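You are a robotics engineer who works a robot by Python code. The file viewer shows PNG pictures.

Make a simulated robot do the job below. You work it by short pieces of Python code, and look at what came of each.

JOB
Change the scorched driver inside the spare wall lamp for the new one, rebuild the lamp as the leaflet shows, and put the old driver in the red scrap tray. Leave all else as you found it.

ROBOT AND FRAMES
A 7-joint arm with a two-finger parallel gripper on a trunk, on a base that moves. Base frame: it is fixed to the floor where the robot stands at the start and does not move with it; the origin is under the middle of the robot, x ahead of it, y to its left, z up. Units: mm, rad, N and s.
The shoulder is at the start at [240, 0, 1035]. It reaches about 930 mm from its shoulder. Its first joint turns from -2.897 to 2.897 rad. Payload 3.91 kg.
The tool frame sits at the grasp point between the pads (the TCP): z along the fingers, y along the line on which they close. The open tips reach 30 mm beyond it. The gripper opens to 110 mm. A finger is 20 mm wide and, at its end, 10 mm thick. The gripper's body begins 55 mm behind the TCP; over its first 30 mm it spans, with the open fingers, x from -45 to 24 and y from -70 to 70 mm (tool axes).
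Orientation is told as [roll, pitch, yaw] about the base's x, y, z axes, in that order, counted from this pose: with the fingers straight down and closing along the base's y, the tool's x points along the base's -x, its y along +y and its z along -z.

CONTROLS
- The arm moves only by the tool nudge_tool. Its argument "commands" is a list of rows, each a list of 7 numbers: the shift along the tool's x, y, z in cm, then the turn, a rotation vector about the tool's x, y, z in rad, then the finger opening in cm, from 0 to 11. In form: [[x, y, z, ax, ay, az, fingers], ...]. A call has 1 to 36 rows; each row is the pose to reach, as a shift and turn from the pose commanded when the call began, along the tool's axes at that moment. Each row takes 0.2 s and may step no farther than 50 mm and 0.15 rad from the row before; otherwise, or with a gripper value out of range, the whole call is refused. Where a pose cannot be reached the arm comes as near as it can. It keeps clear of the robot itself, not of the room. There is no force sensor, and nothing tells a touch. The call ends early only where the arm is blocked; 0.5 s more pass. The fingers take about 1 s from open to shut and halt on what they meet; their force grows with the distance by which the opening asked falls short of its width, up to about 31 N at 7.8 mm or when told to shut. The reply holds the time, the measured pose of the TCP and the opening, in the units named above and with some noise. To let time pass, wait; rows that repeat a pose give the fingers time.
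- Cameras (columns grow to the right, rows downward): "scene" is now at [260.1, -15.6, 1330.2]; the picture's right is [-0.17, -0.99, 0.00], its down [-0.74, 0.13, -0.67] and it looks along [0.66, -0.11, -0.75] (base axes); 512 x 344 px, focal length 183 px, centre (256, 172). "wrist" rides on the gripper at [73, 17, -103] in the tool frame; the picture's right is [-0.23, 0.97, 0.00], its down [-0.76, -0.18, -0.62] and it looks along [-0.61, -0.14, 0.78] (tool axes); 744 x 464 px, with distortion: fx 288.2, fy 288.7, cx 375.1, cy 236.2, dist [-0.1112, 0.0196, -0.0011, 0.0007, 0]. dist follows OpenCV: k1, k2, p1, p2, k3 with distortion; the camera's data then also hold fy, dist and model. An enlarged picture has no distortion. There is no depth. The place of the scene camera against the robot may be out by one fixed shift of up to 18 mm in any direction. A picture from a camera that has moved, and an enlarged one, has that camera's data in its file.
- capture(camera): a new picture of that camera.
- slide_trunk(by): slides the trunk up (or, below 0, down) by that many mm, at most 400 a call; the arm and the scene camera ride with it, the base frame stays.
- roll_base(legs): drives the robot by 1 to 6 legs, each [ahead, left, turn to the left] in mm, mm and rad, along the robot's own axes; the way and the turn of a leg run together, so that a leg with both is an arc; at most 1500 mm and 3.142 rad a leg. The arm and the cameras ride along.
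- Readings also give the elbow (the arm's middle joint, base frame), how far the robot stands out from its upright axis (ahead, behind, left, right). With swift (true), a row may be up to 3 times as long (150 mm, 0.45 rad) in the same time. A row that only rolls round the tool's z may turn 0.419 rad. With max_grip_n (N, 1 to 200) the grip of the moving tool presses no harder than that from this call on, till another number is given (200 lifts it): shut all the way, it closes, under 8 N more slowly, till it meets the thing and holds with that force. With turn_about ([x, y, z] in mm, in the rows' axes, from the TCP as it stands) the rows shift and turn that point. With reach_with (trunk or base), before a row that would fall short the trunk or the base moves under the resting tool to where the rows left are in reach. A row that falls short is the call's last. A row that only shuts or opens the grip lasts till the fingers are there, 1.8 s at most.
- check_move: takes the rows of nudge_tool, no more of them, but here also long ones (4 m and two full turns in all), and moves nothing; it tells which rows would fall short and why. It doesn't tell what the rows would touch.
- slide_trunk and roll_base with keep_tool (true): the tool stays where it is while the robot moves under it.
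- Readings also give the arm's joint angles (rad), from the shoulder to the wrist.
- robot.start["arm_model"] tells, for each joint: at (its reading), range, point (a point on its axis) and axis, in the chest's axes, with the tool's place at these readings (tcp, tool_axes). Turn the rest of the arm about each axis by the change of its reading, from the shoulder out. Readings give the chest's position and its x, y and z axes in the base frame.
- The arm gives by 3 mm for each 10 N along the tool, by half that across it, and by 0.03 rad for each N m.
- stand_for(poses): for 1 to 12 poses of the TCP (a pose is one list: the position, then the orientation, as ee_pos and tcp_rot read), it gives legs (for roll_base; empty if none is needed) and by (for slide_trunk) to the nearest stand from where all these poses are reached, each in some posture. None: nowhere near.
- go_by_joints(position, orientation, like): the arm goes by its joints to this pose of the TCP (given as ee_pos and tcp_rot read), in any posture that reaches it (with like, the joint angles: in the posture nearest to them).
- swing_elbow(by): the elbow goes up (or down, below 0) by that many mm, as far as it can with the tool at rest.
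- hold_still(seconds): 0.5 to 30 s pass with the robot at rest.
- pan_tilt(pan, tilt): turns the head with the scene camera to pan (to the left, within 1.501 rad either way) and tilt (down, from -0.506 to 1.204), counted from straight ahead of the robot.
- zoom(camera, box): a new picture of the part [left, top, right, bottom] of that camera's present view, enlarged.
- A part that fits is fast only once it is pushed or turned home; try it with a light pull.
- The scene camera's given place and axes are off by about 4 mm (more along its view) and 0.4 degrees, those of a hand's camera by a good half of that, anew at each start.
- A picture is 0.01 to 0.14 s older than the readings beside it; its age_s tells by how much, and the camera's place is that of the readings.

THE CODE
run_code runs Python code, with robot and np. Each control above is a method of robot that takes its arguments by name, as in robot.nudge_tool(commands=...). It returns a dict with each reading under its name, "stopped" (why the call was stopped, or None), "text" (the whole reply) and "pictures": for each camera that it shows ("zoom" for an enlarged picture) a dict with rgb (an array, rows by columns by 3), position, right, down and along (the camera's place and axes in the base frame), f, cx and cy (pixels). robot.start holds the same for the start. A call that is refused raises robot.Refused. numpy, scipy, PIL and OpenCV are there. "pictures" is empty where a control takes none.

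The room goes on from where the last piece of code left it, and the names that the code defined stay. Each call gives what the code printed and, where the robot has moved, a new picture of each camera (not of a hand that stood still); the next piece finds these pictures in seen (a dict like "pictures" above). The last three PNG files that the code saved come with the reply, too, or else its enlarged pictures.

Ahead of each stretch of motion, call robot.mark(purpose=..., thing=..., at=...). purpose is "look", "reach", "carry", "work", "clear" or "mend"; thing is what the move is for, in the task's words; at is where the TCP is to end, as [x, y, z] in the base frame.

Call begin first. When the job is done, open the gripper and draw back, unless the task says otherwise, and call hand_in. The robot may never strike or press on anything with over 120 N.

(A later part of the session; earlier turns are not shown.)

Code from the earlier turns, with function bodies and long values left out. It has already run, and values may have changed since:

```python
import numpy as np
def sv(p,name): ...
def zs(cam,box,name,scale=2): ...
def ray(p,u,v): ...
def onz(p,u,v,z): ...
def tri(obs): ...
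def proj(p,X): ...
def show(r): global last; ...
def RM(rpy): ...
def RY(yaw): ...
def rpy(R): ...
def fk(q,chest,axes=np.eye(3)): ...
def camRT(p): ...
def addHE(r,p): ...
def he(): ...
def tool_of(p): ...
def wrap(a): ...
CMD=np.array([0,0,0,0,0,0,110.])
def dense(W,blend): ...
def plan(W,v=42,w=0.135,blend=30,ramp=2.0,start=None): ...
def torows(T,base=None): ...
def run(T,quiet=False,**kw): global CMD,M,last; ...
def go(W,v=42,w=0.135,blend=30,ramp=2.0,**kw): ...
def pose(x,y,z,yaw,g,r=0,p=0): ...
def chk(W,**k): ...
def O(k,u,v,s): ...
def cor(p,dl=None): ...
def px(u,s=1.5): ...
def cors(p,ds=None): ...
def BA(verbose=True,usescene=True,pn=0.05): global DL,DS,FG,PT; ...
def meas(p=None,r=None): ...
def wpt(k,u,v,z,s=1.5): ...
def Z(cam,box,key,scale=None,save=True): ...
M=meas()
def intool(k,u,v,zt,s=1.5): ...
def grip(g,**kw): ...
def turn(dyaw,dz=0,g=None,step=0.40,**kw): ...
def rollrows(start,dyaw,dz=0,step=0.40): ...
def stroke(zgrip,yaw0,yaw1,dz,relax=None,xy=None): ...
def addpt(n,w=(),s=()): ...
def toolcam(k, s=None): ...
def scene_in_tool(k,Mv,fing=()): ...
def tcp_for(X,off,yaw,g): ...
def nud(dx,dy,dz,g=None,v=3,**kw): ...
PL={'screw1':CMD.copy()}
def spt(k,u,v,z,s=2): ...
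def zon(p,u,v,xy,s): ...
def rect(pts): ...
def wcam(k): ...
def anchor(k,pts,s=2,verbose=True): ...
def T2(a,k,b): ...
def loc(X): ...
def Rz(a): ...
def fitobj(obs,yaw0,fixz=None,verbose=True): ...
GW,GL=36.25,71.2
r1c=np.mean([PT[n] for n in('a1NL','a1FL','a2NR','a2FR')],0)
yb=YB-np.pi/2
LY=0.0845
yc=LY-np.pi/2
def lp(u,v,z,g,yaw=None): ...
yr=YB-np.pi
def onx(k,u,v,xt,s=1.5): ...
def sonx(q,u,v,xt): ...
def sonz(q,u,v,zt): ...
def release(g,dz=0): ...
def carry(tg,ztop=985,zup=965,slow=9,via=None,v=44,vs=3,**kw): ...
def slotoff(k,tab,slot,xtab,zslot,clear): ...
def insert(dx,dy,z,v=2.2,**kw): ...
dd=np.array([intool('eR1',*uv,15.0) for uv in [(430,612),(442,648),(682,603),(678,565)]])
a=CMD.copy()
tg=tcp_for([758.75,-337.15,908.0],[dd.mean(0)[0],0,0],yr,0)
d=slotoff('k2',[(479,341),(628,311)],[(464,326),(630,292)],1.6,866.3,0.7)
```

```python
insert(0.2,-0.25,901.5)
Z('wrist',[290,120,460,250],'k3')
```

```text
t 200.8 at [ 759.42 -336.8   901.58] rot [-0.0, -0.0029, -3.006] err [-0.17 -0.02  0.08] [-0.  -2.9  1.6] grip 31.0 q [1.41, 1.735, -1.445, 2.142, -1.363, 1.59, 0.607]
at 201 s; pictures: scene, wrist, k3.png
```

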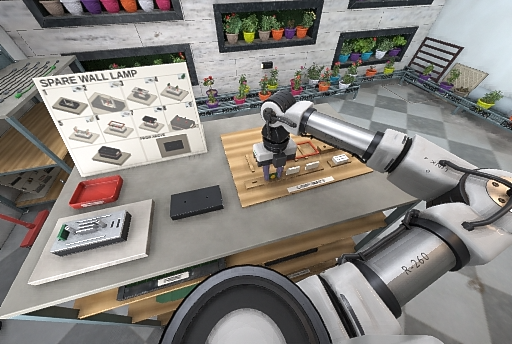

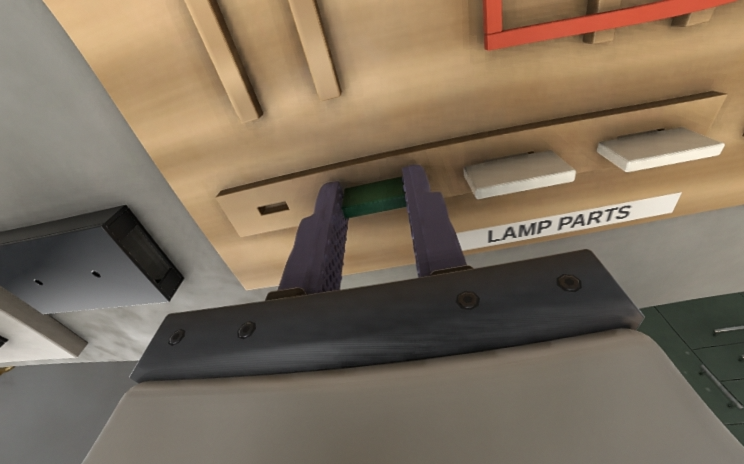

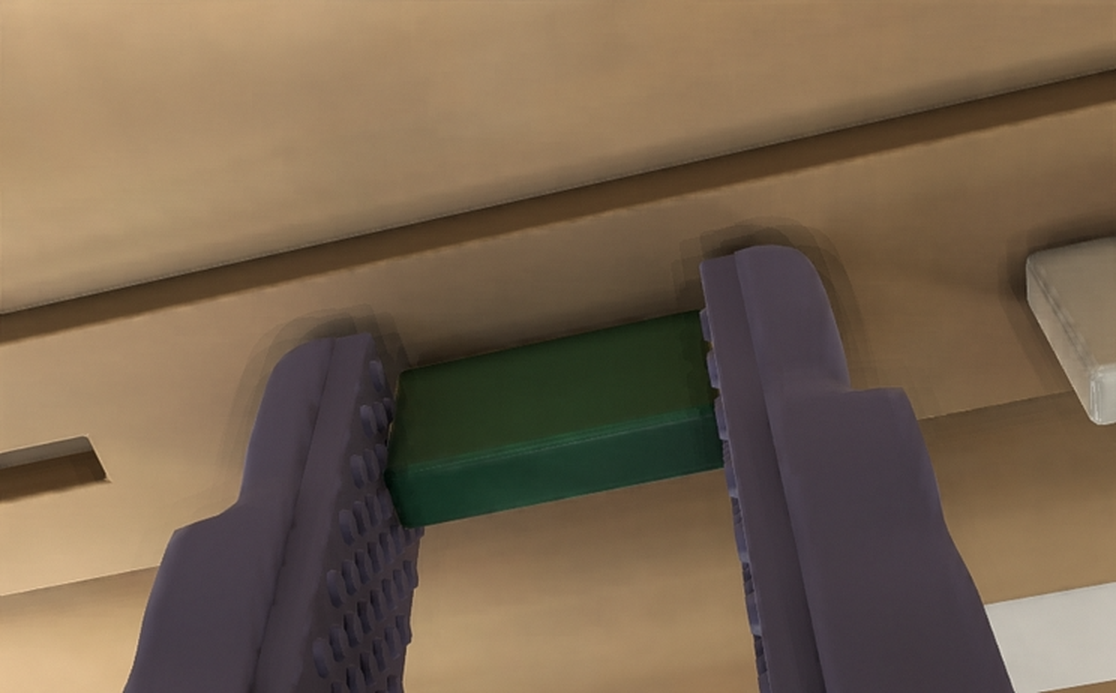

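```python
robot.mark(purpose='clear',thing='right LED board of the lamp',at=[759,-337,950])
release(42); PL['brdR']=CMD.copy()
a=CMD.copy(); a[2]=965
robot.mark(purpose='reach',thing='left LED board of the lamp',at=lp(0,48,936,0)[:3].tolist())
go([a,lp(20,-30,990,46,yc-.2),lp(0,48,985,46),lp(0,48,962,46)],v=44,blend=[35,30,15],ramp=2.5)
Z('wrist',[270,110,480,300],'e1')
```

```text
t 205.4 at [648.02 188.85 962.9 ] rot [-0.0018, -0.0002, -1.4831] err [-0.33 -0.47  0.9 ] [-1.8 -0.2  3.2] grip 45.7 q [-0.031, 1.89, -1.466, 1.813, -1.236, 1.592, 0.206]
at 205 s; pictures: scene, wrist, e1.png
```

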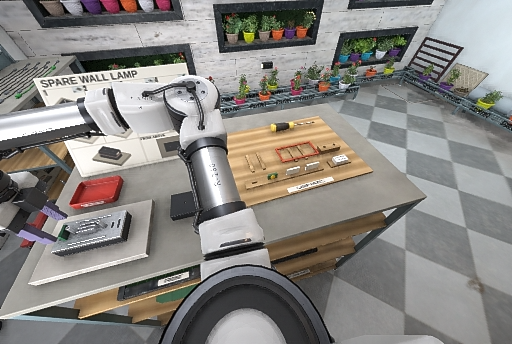

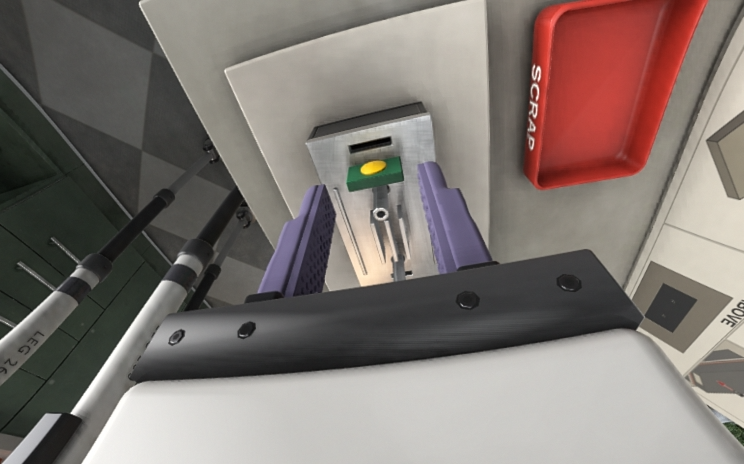

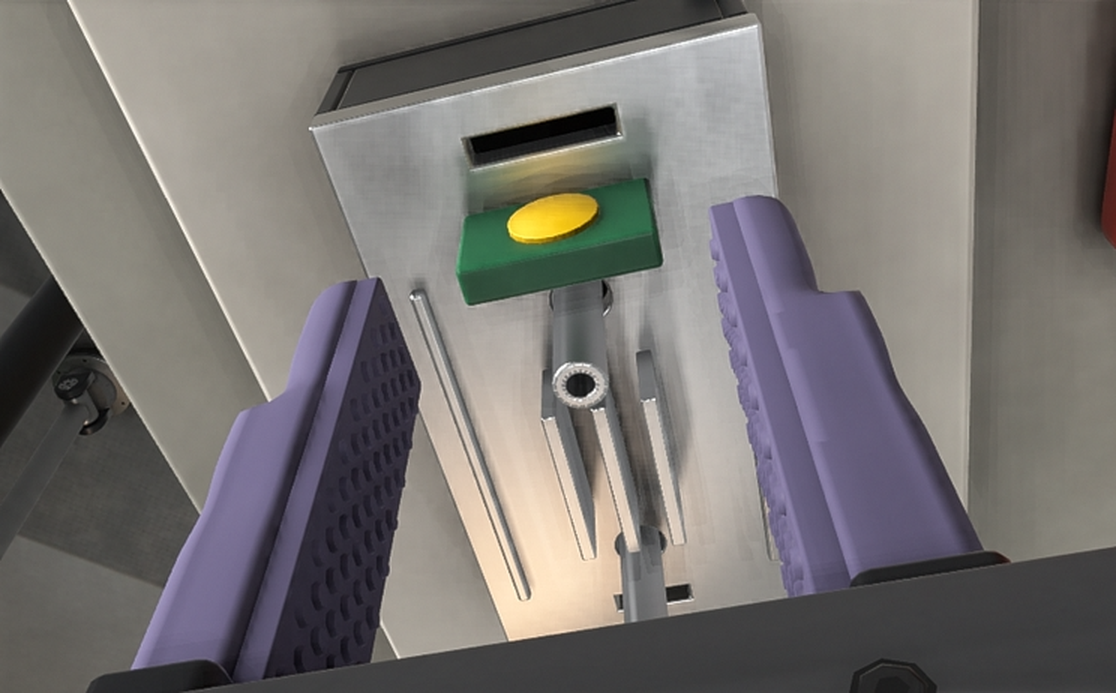

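```python
cc=[wpt('e1',*uv,921.3) for uv in [(456,273),(467,306),(663,264),(658,231)]]; dc=np.mean(cc,0); print(dc, dc-M[:3], rect(cc)[2:], wpt('e1',580,384,928.4), lp(0,31,0,0)[:2])
t=CMD.copy(); t[:2]=dc[:2]-[0.2,0]; t[2]=936; t[6]=42
T=list(plan([t],v=14,ramp=1.5)); b=t.copy(); b[6]=0
run(T+[t,b]); PL['brdL0']=CMD.copy()
Z('wrist',[290,120,460,250],'eL1')
robot.mark(purpose='carry',thing='left LED board of the lamp',at=[751,-278,901])
a=CMD.copy(); a[2]=949
go([a],v=4.5,ramp=0)
Z('wrist',[290,120,460,250],'eL2')
```

```text
[648.68 188.42 921.3 ] [  0.67  -0.43 -41.6 ] (np.float64(5.8418315481689715), np.float64(31.824322408064397)) [649.62 171.37 928.4 ] [649.78 172.39]
t 207.0 at [649.09 187.37 936.13] rot [-0.0025, -0.0009, -1.4846] err [ 0.61 -1.05  0.13] [-2.5 -0.9  1.7] grip 31.1 q [-0.028, 1.861, -1.506, 1.84, -1.274, 1.555, 0.218]
t 208.0 at [649.43 187.85 949.12] rot [-0.0013, 0.0018, -1.4833] err [ 0.94 -0.57  0.12] [-1.3  1.8  3. ] grip 31.1 q [-0.028, 1.876, -1.487, 1.827, -1.255, 1.573, 0.211]
at 208 s; pictures: scene, wrist, eL1.png, eL2.png
```

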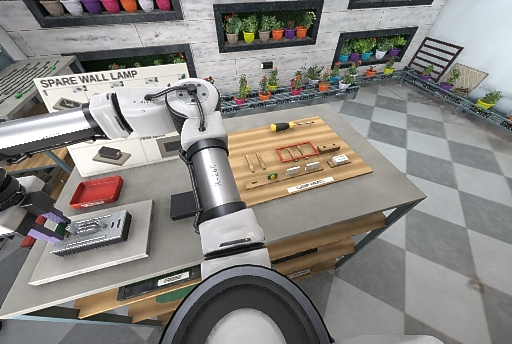

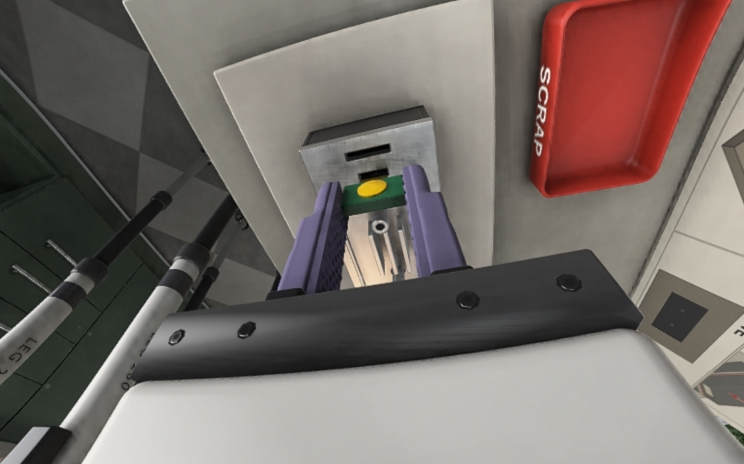

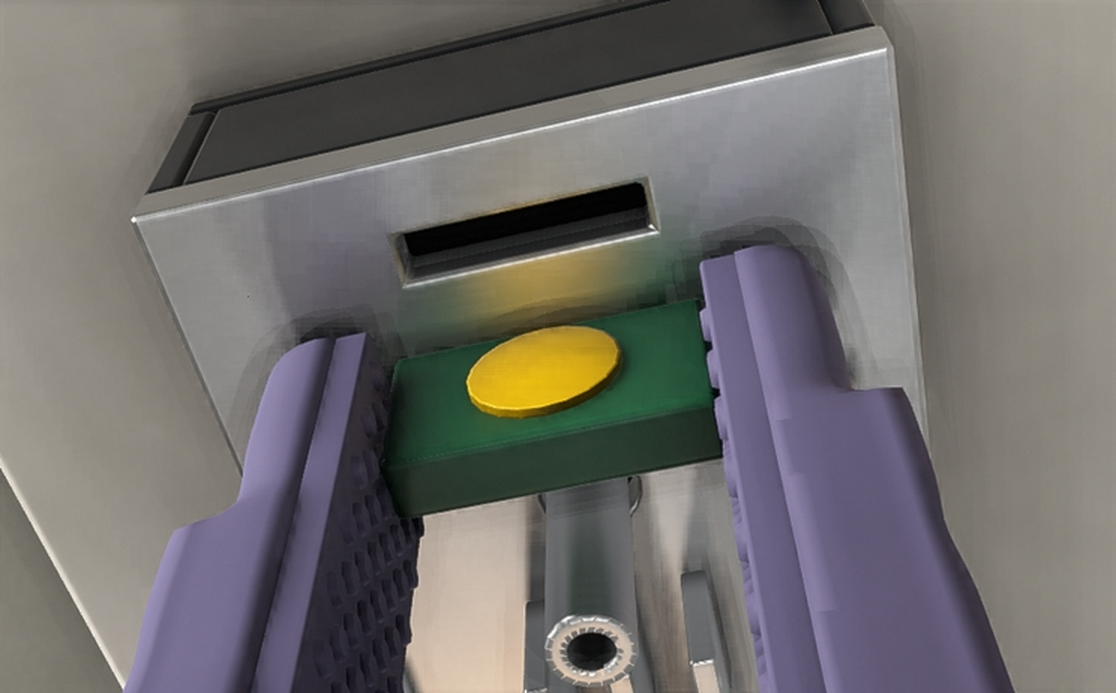

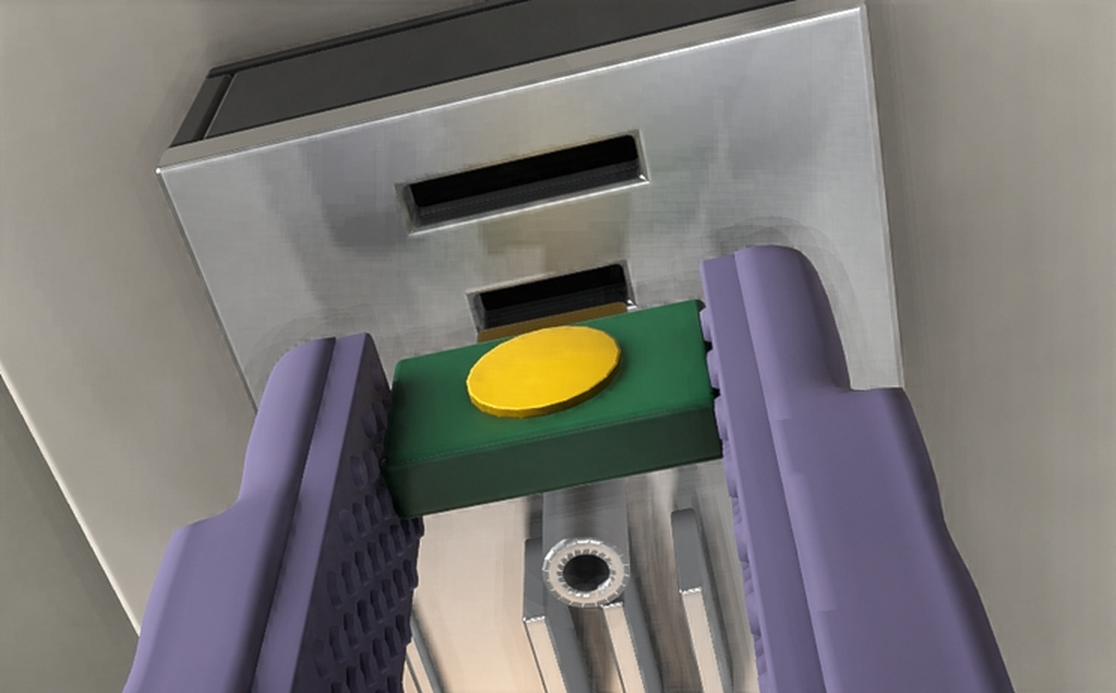

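```python
tg=pose(750.8,-277.3,907.6,yr,0)
robot.mark(purpose='carry',thing='left LED board of the lamp',at=[750.8,-277.3,901.5])
carry(tg,ztop=992)
Z('wrist',[290,120,460,250],'k2')
Z('scene',[45,195,135,255],'s11')
```

```text
t 212.3 at [ 751.24 -278.15  907.71] rot [-0.0003, -0.001, -3.0039] err [ 0.44 -0.85  0.11] [-0.3 -1.   3.7] grip 31.1 q [1.311, 1.752, -1.417, 2.213, -1.333, 1.583, 0.78]
at 212 s; pictures: scene, wrist, k2.png, s11.png
```

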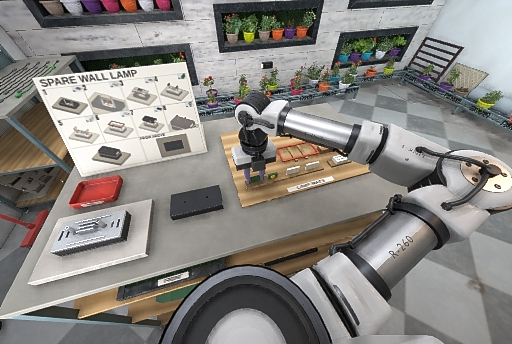

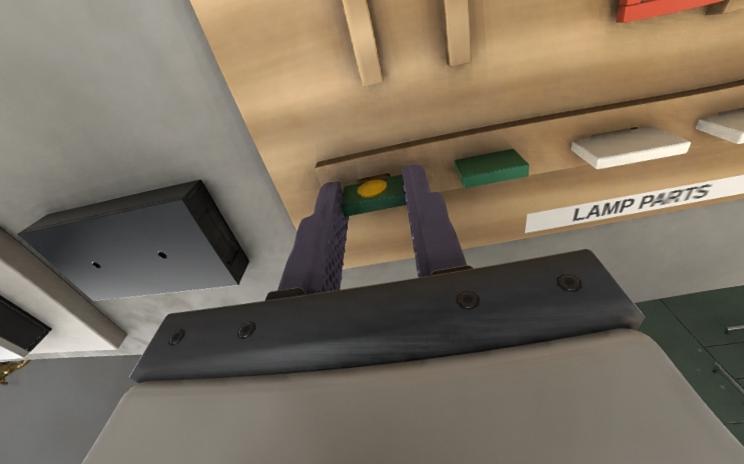

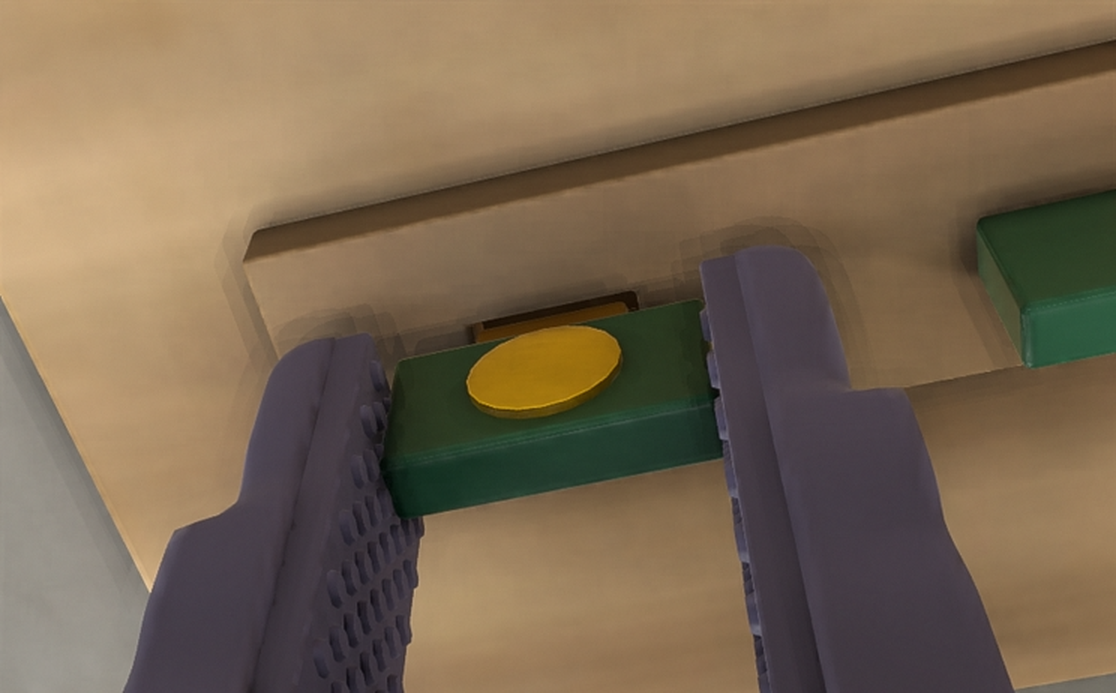

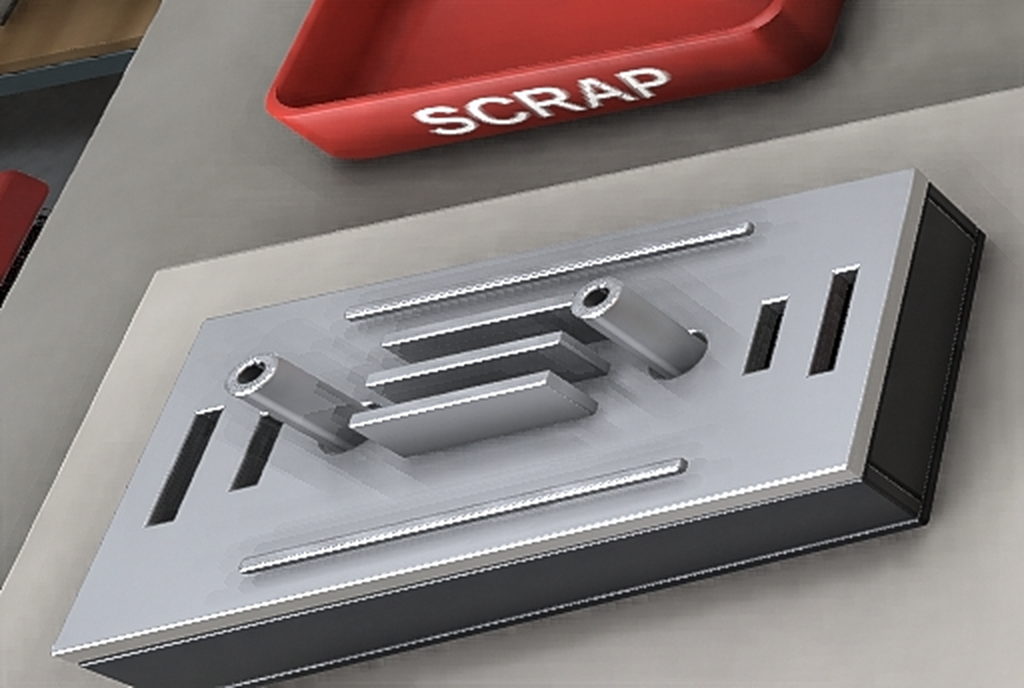

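```python
d=slotoff('k2',[(477,331),(626,301)],[(468,325),(636,291)],2.6,866.3,0.7)
insert(-0.4,0.25,901.5)
Z('wrist',[290,120,460,250],'k3')
```

```text
tab [[2.6, -7.5, 40.61], [2.6, 8.43, 40.33]] slot [[3.09, -8.39, 41.41], [2.94, 9.6, 41.41]] move [-0.28  0.14  0.94] slot slope -0.0083
t 213.3 at [ 750.9  -277.69  901.87] rot [0.0002, -0.0002, -3.0048] err [ 0.46 -0.09  0.37] [ 0.2 -0.2  2.7] grip 31.1 q [1.312, 1.747, -1.429, 2.22, -1.346, 1.576, 0.784]
at 213 s; pictures: scene, wrist, k3.png
```

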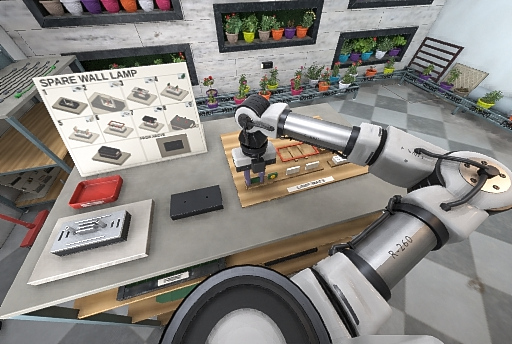

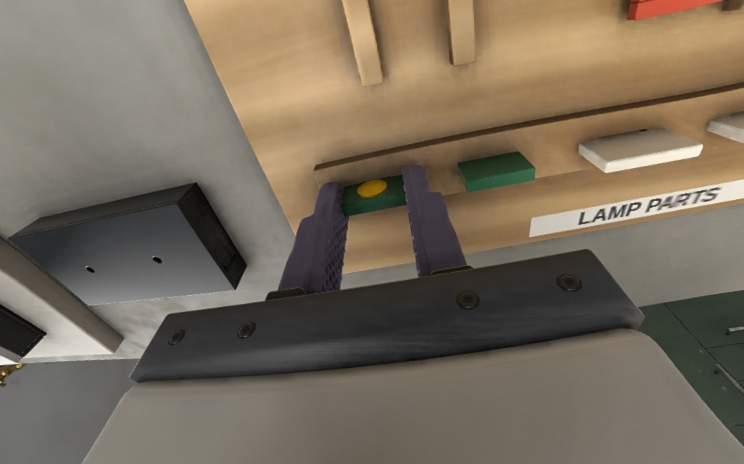

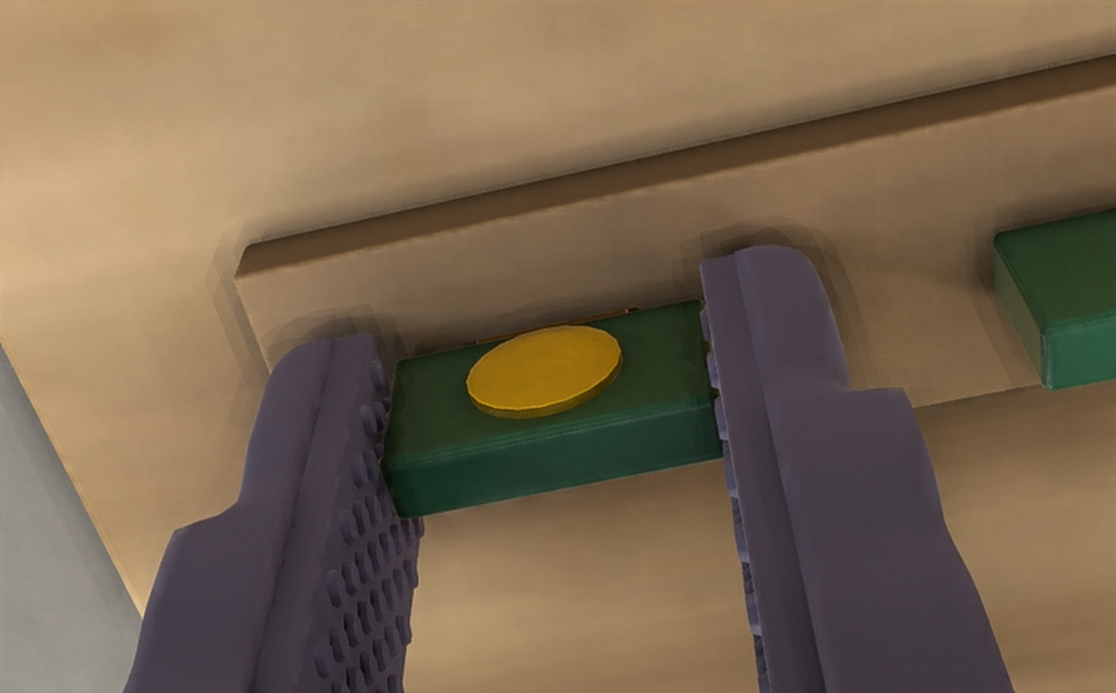

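```python
robot.mark(purpose='clear',thing='left LED board of the lamp',at=[750,-277,950])
release(42); PL['brdL']=CMD.copy()
a=CMD.copy(); a[2]=965
robot.mark(purpose='reach',thing='carrier plate of the lamp',at=lp(0,0,935,0)[:3].tolist())
go([a,lp(20,-70,990,38,yc-.2),lp(0,0,985,36),lp(0,0,965,36)],v=44,blend=[35,30,15],ramp=2.5)
Z('wrist',[240,10,500,280],'f0')
```

```text
t 217.7 at [652.77 140.95 964.09] rot [-0.0025, -0.0026, -1.4876] err [ 0.37 -0.55 -0.91] [-2.5 -2.6 -1.3] grip 37.2 q [0.105, 1.874, -1.407, 1.937, -1.225, 1.613, 0.209]
at 218 s; pictures: scene, wrist, f0.png
```

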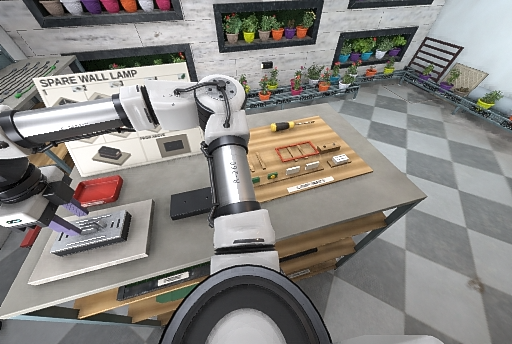

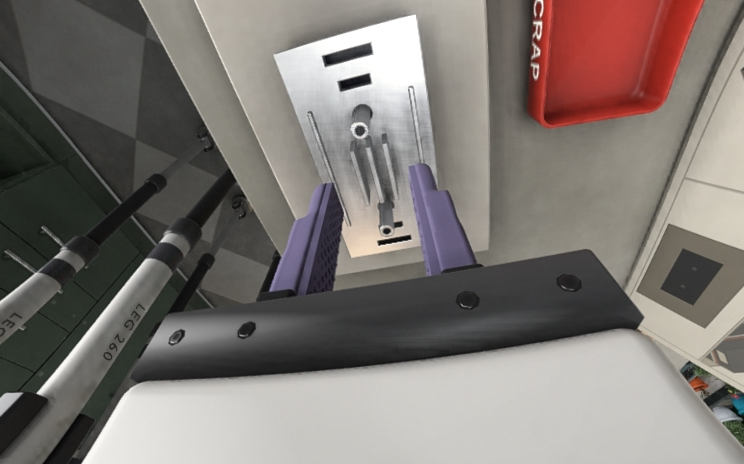

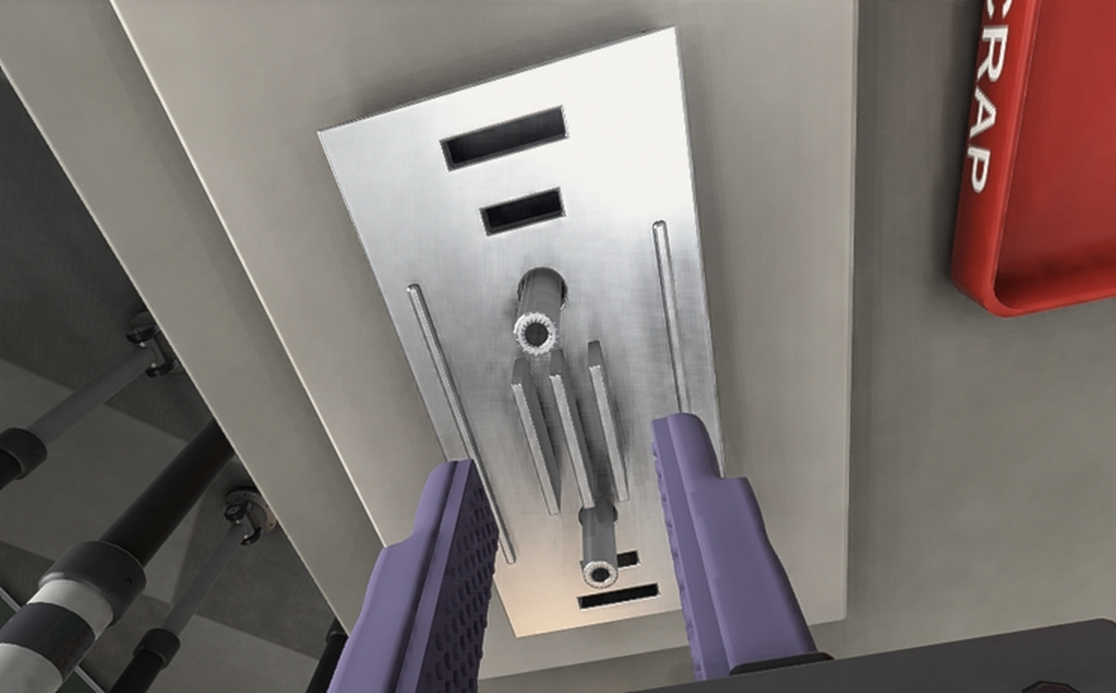

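```python
xp,rel=fitobj([('f0',536,333,(0,31,928.4)),('f0',600,574,(0,-31,928.4)),('f0',318,131,(-GW,GL,902.3)),('f0',676,27,(GW,GL,902.3)),('f0',516,637,(-GW,-GL,902.3))],LY)
def inobj(X,x): return (Rz(x[3]).T@(np.array(X)-x[:3])).round(2)
for n,c in {'slotDL':[(439,141),(448,171),(568,137),(564,104)],'slotBL':[(479,208),(487,237),(566,215),(561,185)],'slotDR':[(576,597),(581,610),(660,596),(657,582)],'fins':[(512,385),(551,514),(628,500),(603,366)]}.items():
    zz=(917.3 if n=='fins' else 902.3)+xp[2]
    pts=np.array([inobj(wpt('f0',*uv,zz),xp) for uv in c]); print(n,pts[:,:2].tolist(),pts.mean(0))
t=pose(xp[0]-.3,xp[1]+.2,935,xp[3]-np.pi/2,32)
T=list(plan([t],v=14,ramp=1.5)); b=t.copy(); b[6]=0
run(T+[t,b]); PL['plate0']=CMD.copy()
Z('wrist',[240,10,500,280],'f1')
robot.mark(purpose='carry',thing='carrier plate of the lamp',at=[844,-296,903])
nud(0,0,8,v=3)
Z('wrist',[240,10,500,280],'f2')
Z('scene',[45,195,135,255],'a')
```

```text
thing [653.37 140.71  -0.82] 0.0843 tcp in thing [ -0.57   0.3  964.91] -1.5719 max res mm 0.48
slotDL [[-12.88, 64.29], [-12.87, 58.93], [12.69, 59.06], [13.18, 64.53]] [  0.03  61.7  902.3 ]
slotBL [[-8.72, 50.99], [-8.76, 45.24], [9.04, 45.51], [9.33, 51.19]] [  0.22  48.23 902.3 ]
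slotDR [[-12.6, -58.55], [-12.25, -64.11], [12.98, -64.01], [12.91, -58.29]] [  0.26 -61.24 902.3 ]
fins [[-10.05, 17.45], [-9.92, -17.95], [10.17, -18.27], [10.88, 17.11]] [  0.27  -0.42 917.3 ]
t 219.5 at [653.74 140.07 935.17] rot [-0.0022, -0.0021, -1.4875] err [ 0.67 -0.83  0.17] [-2.2 -2.1 -0.9] grip 20.3 q [0.106, 1.841, -1.456, 1.967, -1.274, 1.571, 0.222]
t 220.5 at [653.21 140.39 943.3 ] rot [-0.0033, -0.0011, -1.4876] err [ 0.15 -0.52  0.3 ] [-3.3 -1.1 -1.1] grip 20.5 q [0.108, 1.852, -1.442, 1.96, -1.26, 1.581, 0.216]
at 221 s; pictures: scene, wrist, f1.png, f2.png, a.png
```

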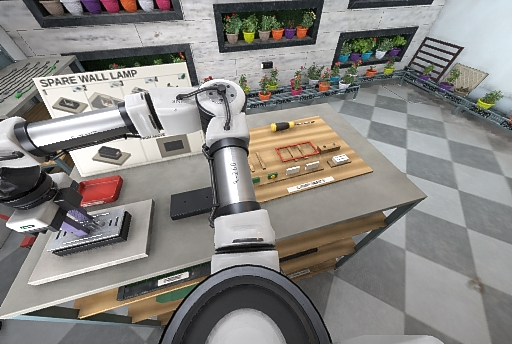

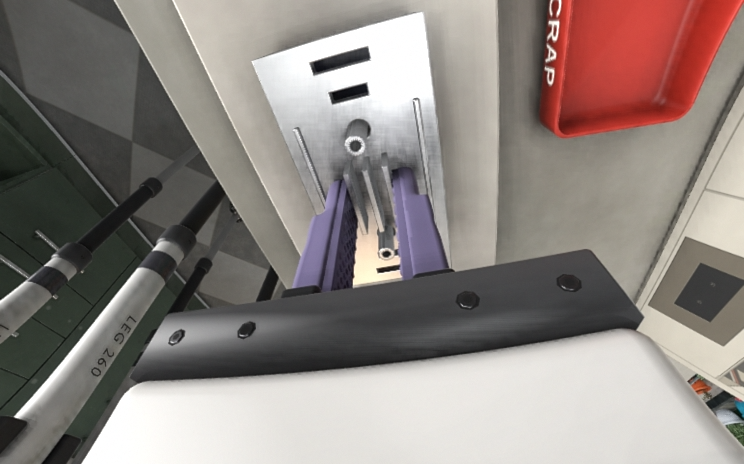

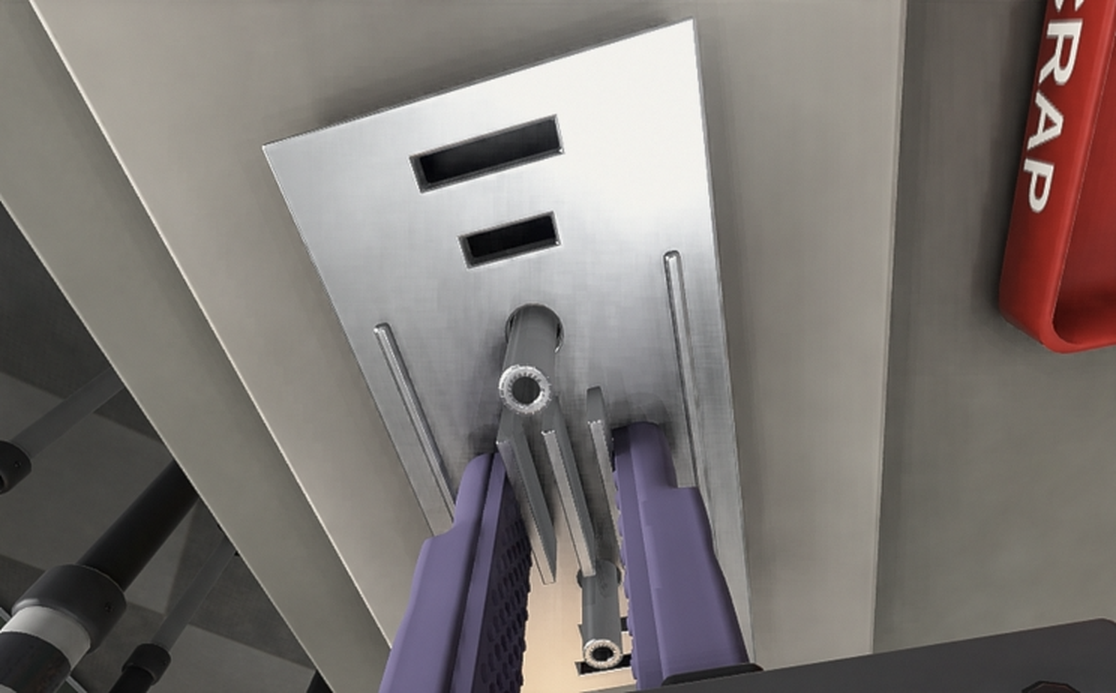

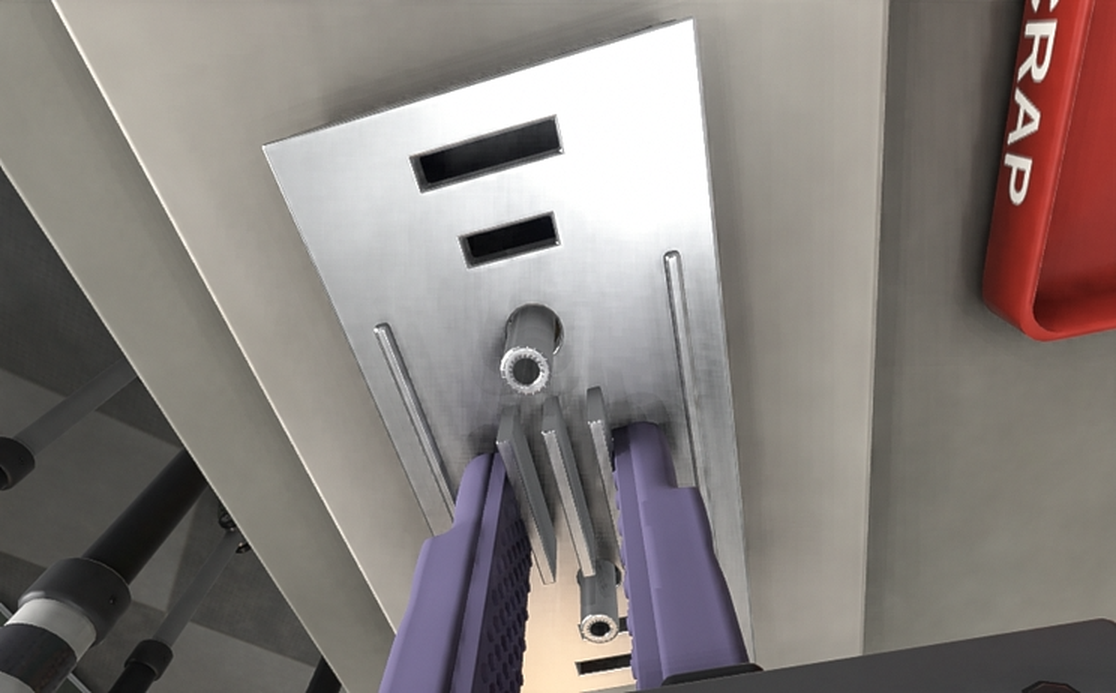

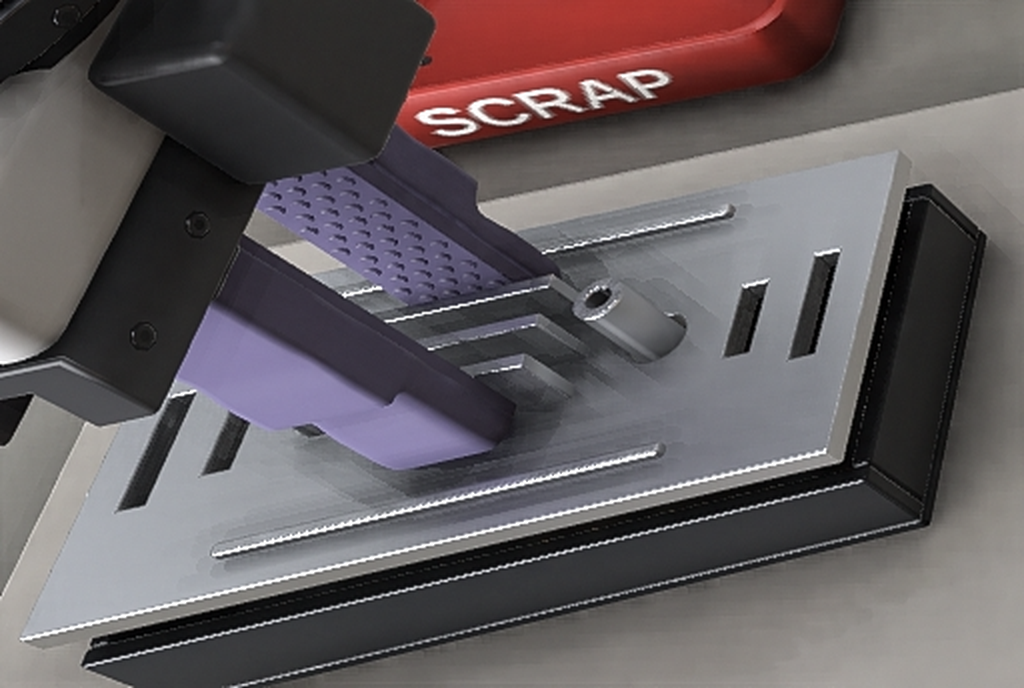

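```python
a=CMD.copy(); a[2]=970; go([a],v=6,ramp=0)
Z('wrist',[240,10,500,280],'f3')
tg=pose(r1c[0],r1c[1]+.5,903.6,yb,0)
carry(tg,ztop=1000,zup=975,slow=10,vs=3)
Z('wrist',[200,0,560,290],'a')
Z('scene',[45,195,135,255],'s12')
```

```text
t 221.8 at [652.88 140.22 971.01] rot [-0.0038, -0.0015, -1.4891] err [-0.19 -0.69  1.01] [-3.8 -1.5 -2.6] grip 20.5 q [0.108, 1.883, -1.396, 1.93, -1.215, 1.618, 0.204]
t 225.8 at [ 844.24 -295.56  905.94] rot [-0.0025, 0.0025, -1.4388] err [0.35 0.27 2.34] [-2.5  2.5 -2. ] grip 20.5 q [1.14, 1.705, -1.461, 1.895, -1.407, 1.634, -0.937]
at 226 s; pictures: scene, wrist, f3.png, a.png, s12.png
```

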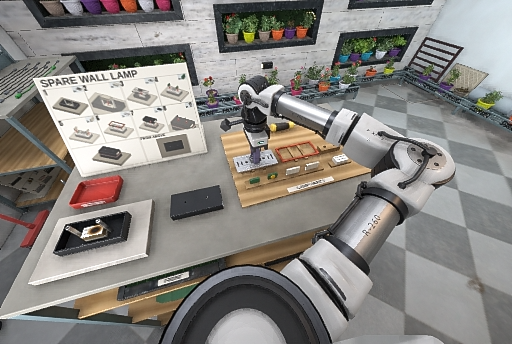

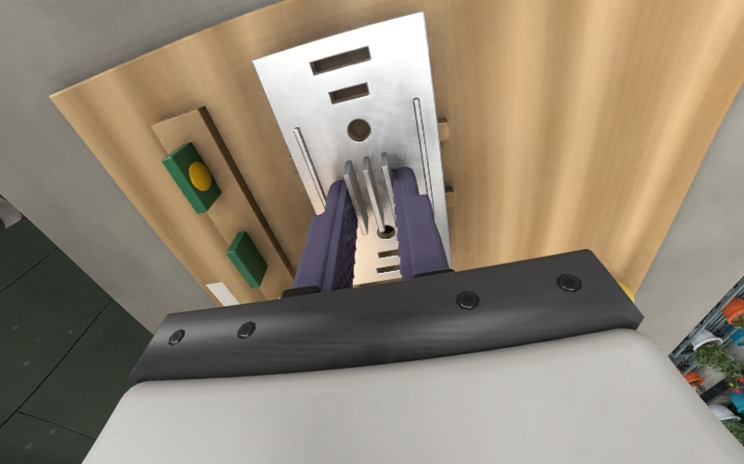

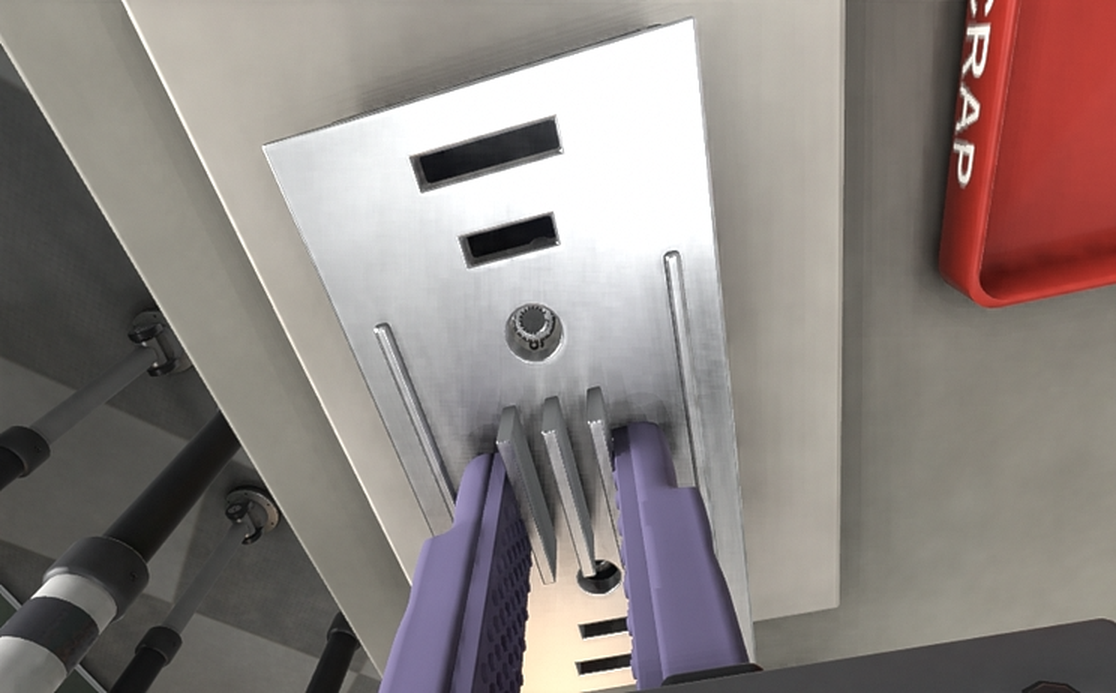

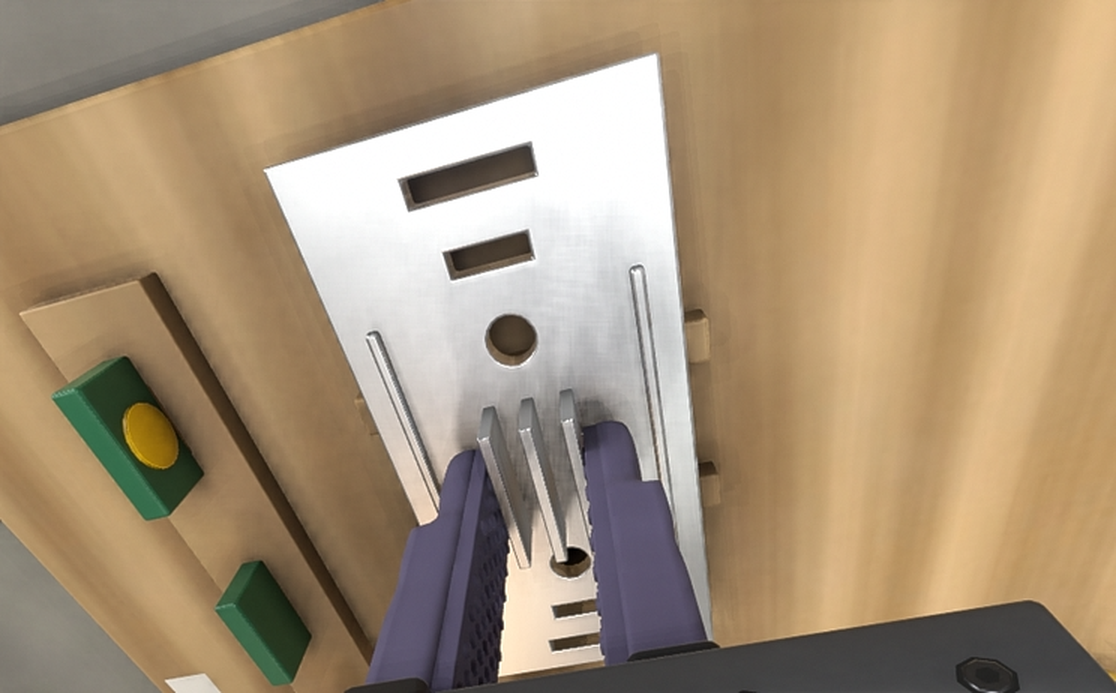

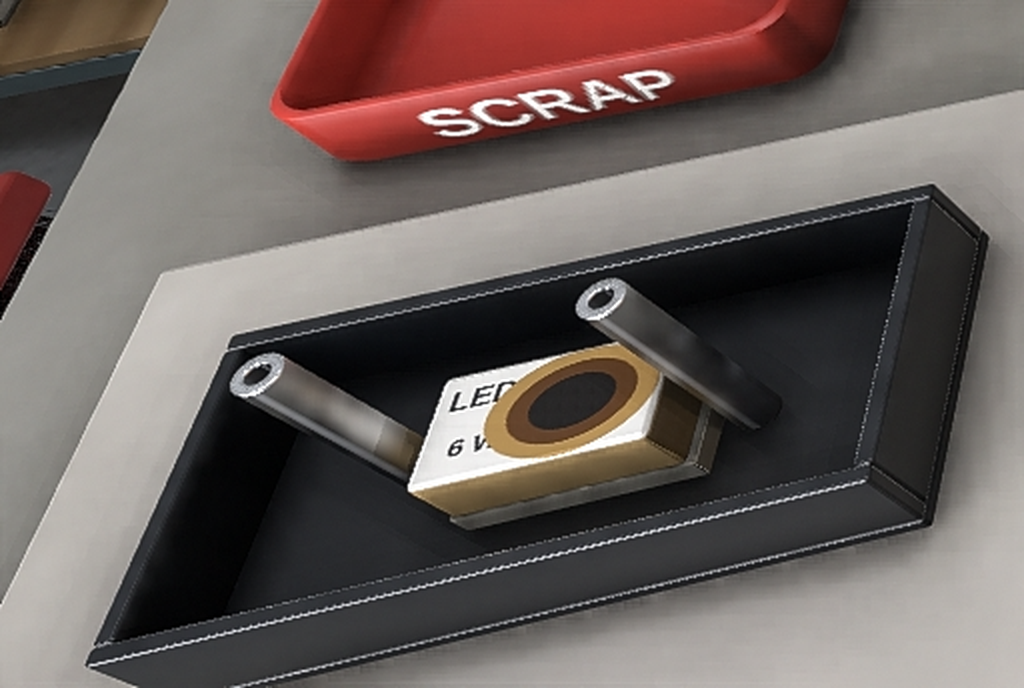

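```python
robot.mark(purpose='clear',thing='carrier plate of the lamp',at=[844,-296,950])
release(32,1.6); PL['plate']=CMD.copy()
LC=np.array([652.9,141.0,0])
a=CMD.copy(); a[2]=965
robot.mark(purpose='reach',thing='scorched driver',at=lp(0,0,912,0)[:3].tolist())
go([a,lp(20,-70,990,36),lp(0,0,985,36),lp(0,0,950,36)],v=44,blend=[35,30,15],ramp=2.5)
Z('wrist',[240,10,500,280],'h0')
Z('wrist',[300,110,450,250],'h1')
Z('scene',[45,195,135,255],'s13')
```

```text
t 234.7 at [653.28 142.11 949.8 ] rot [0.004, 0.0048, -1.4841] err [ 0.38  1.11 -0.2 ] [4.  4.8 2.2] grip 36.2 q [0.108, 1.874, -1.442, 1.955, -1.246, 1.571, 0.208]
at 235 s; pictures: scene, wrist, h0.png, h1.png, s13.png
```

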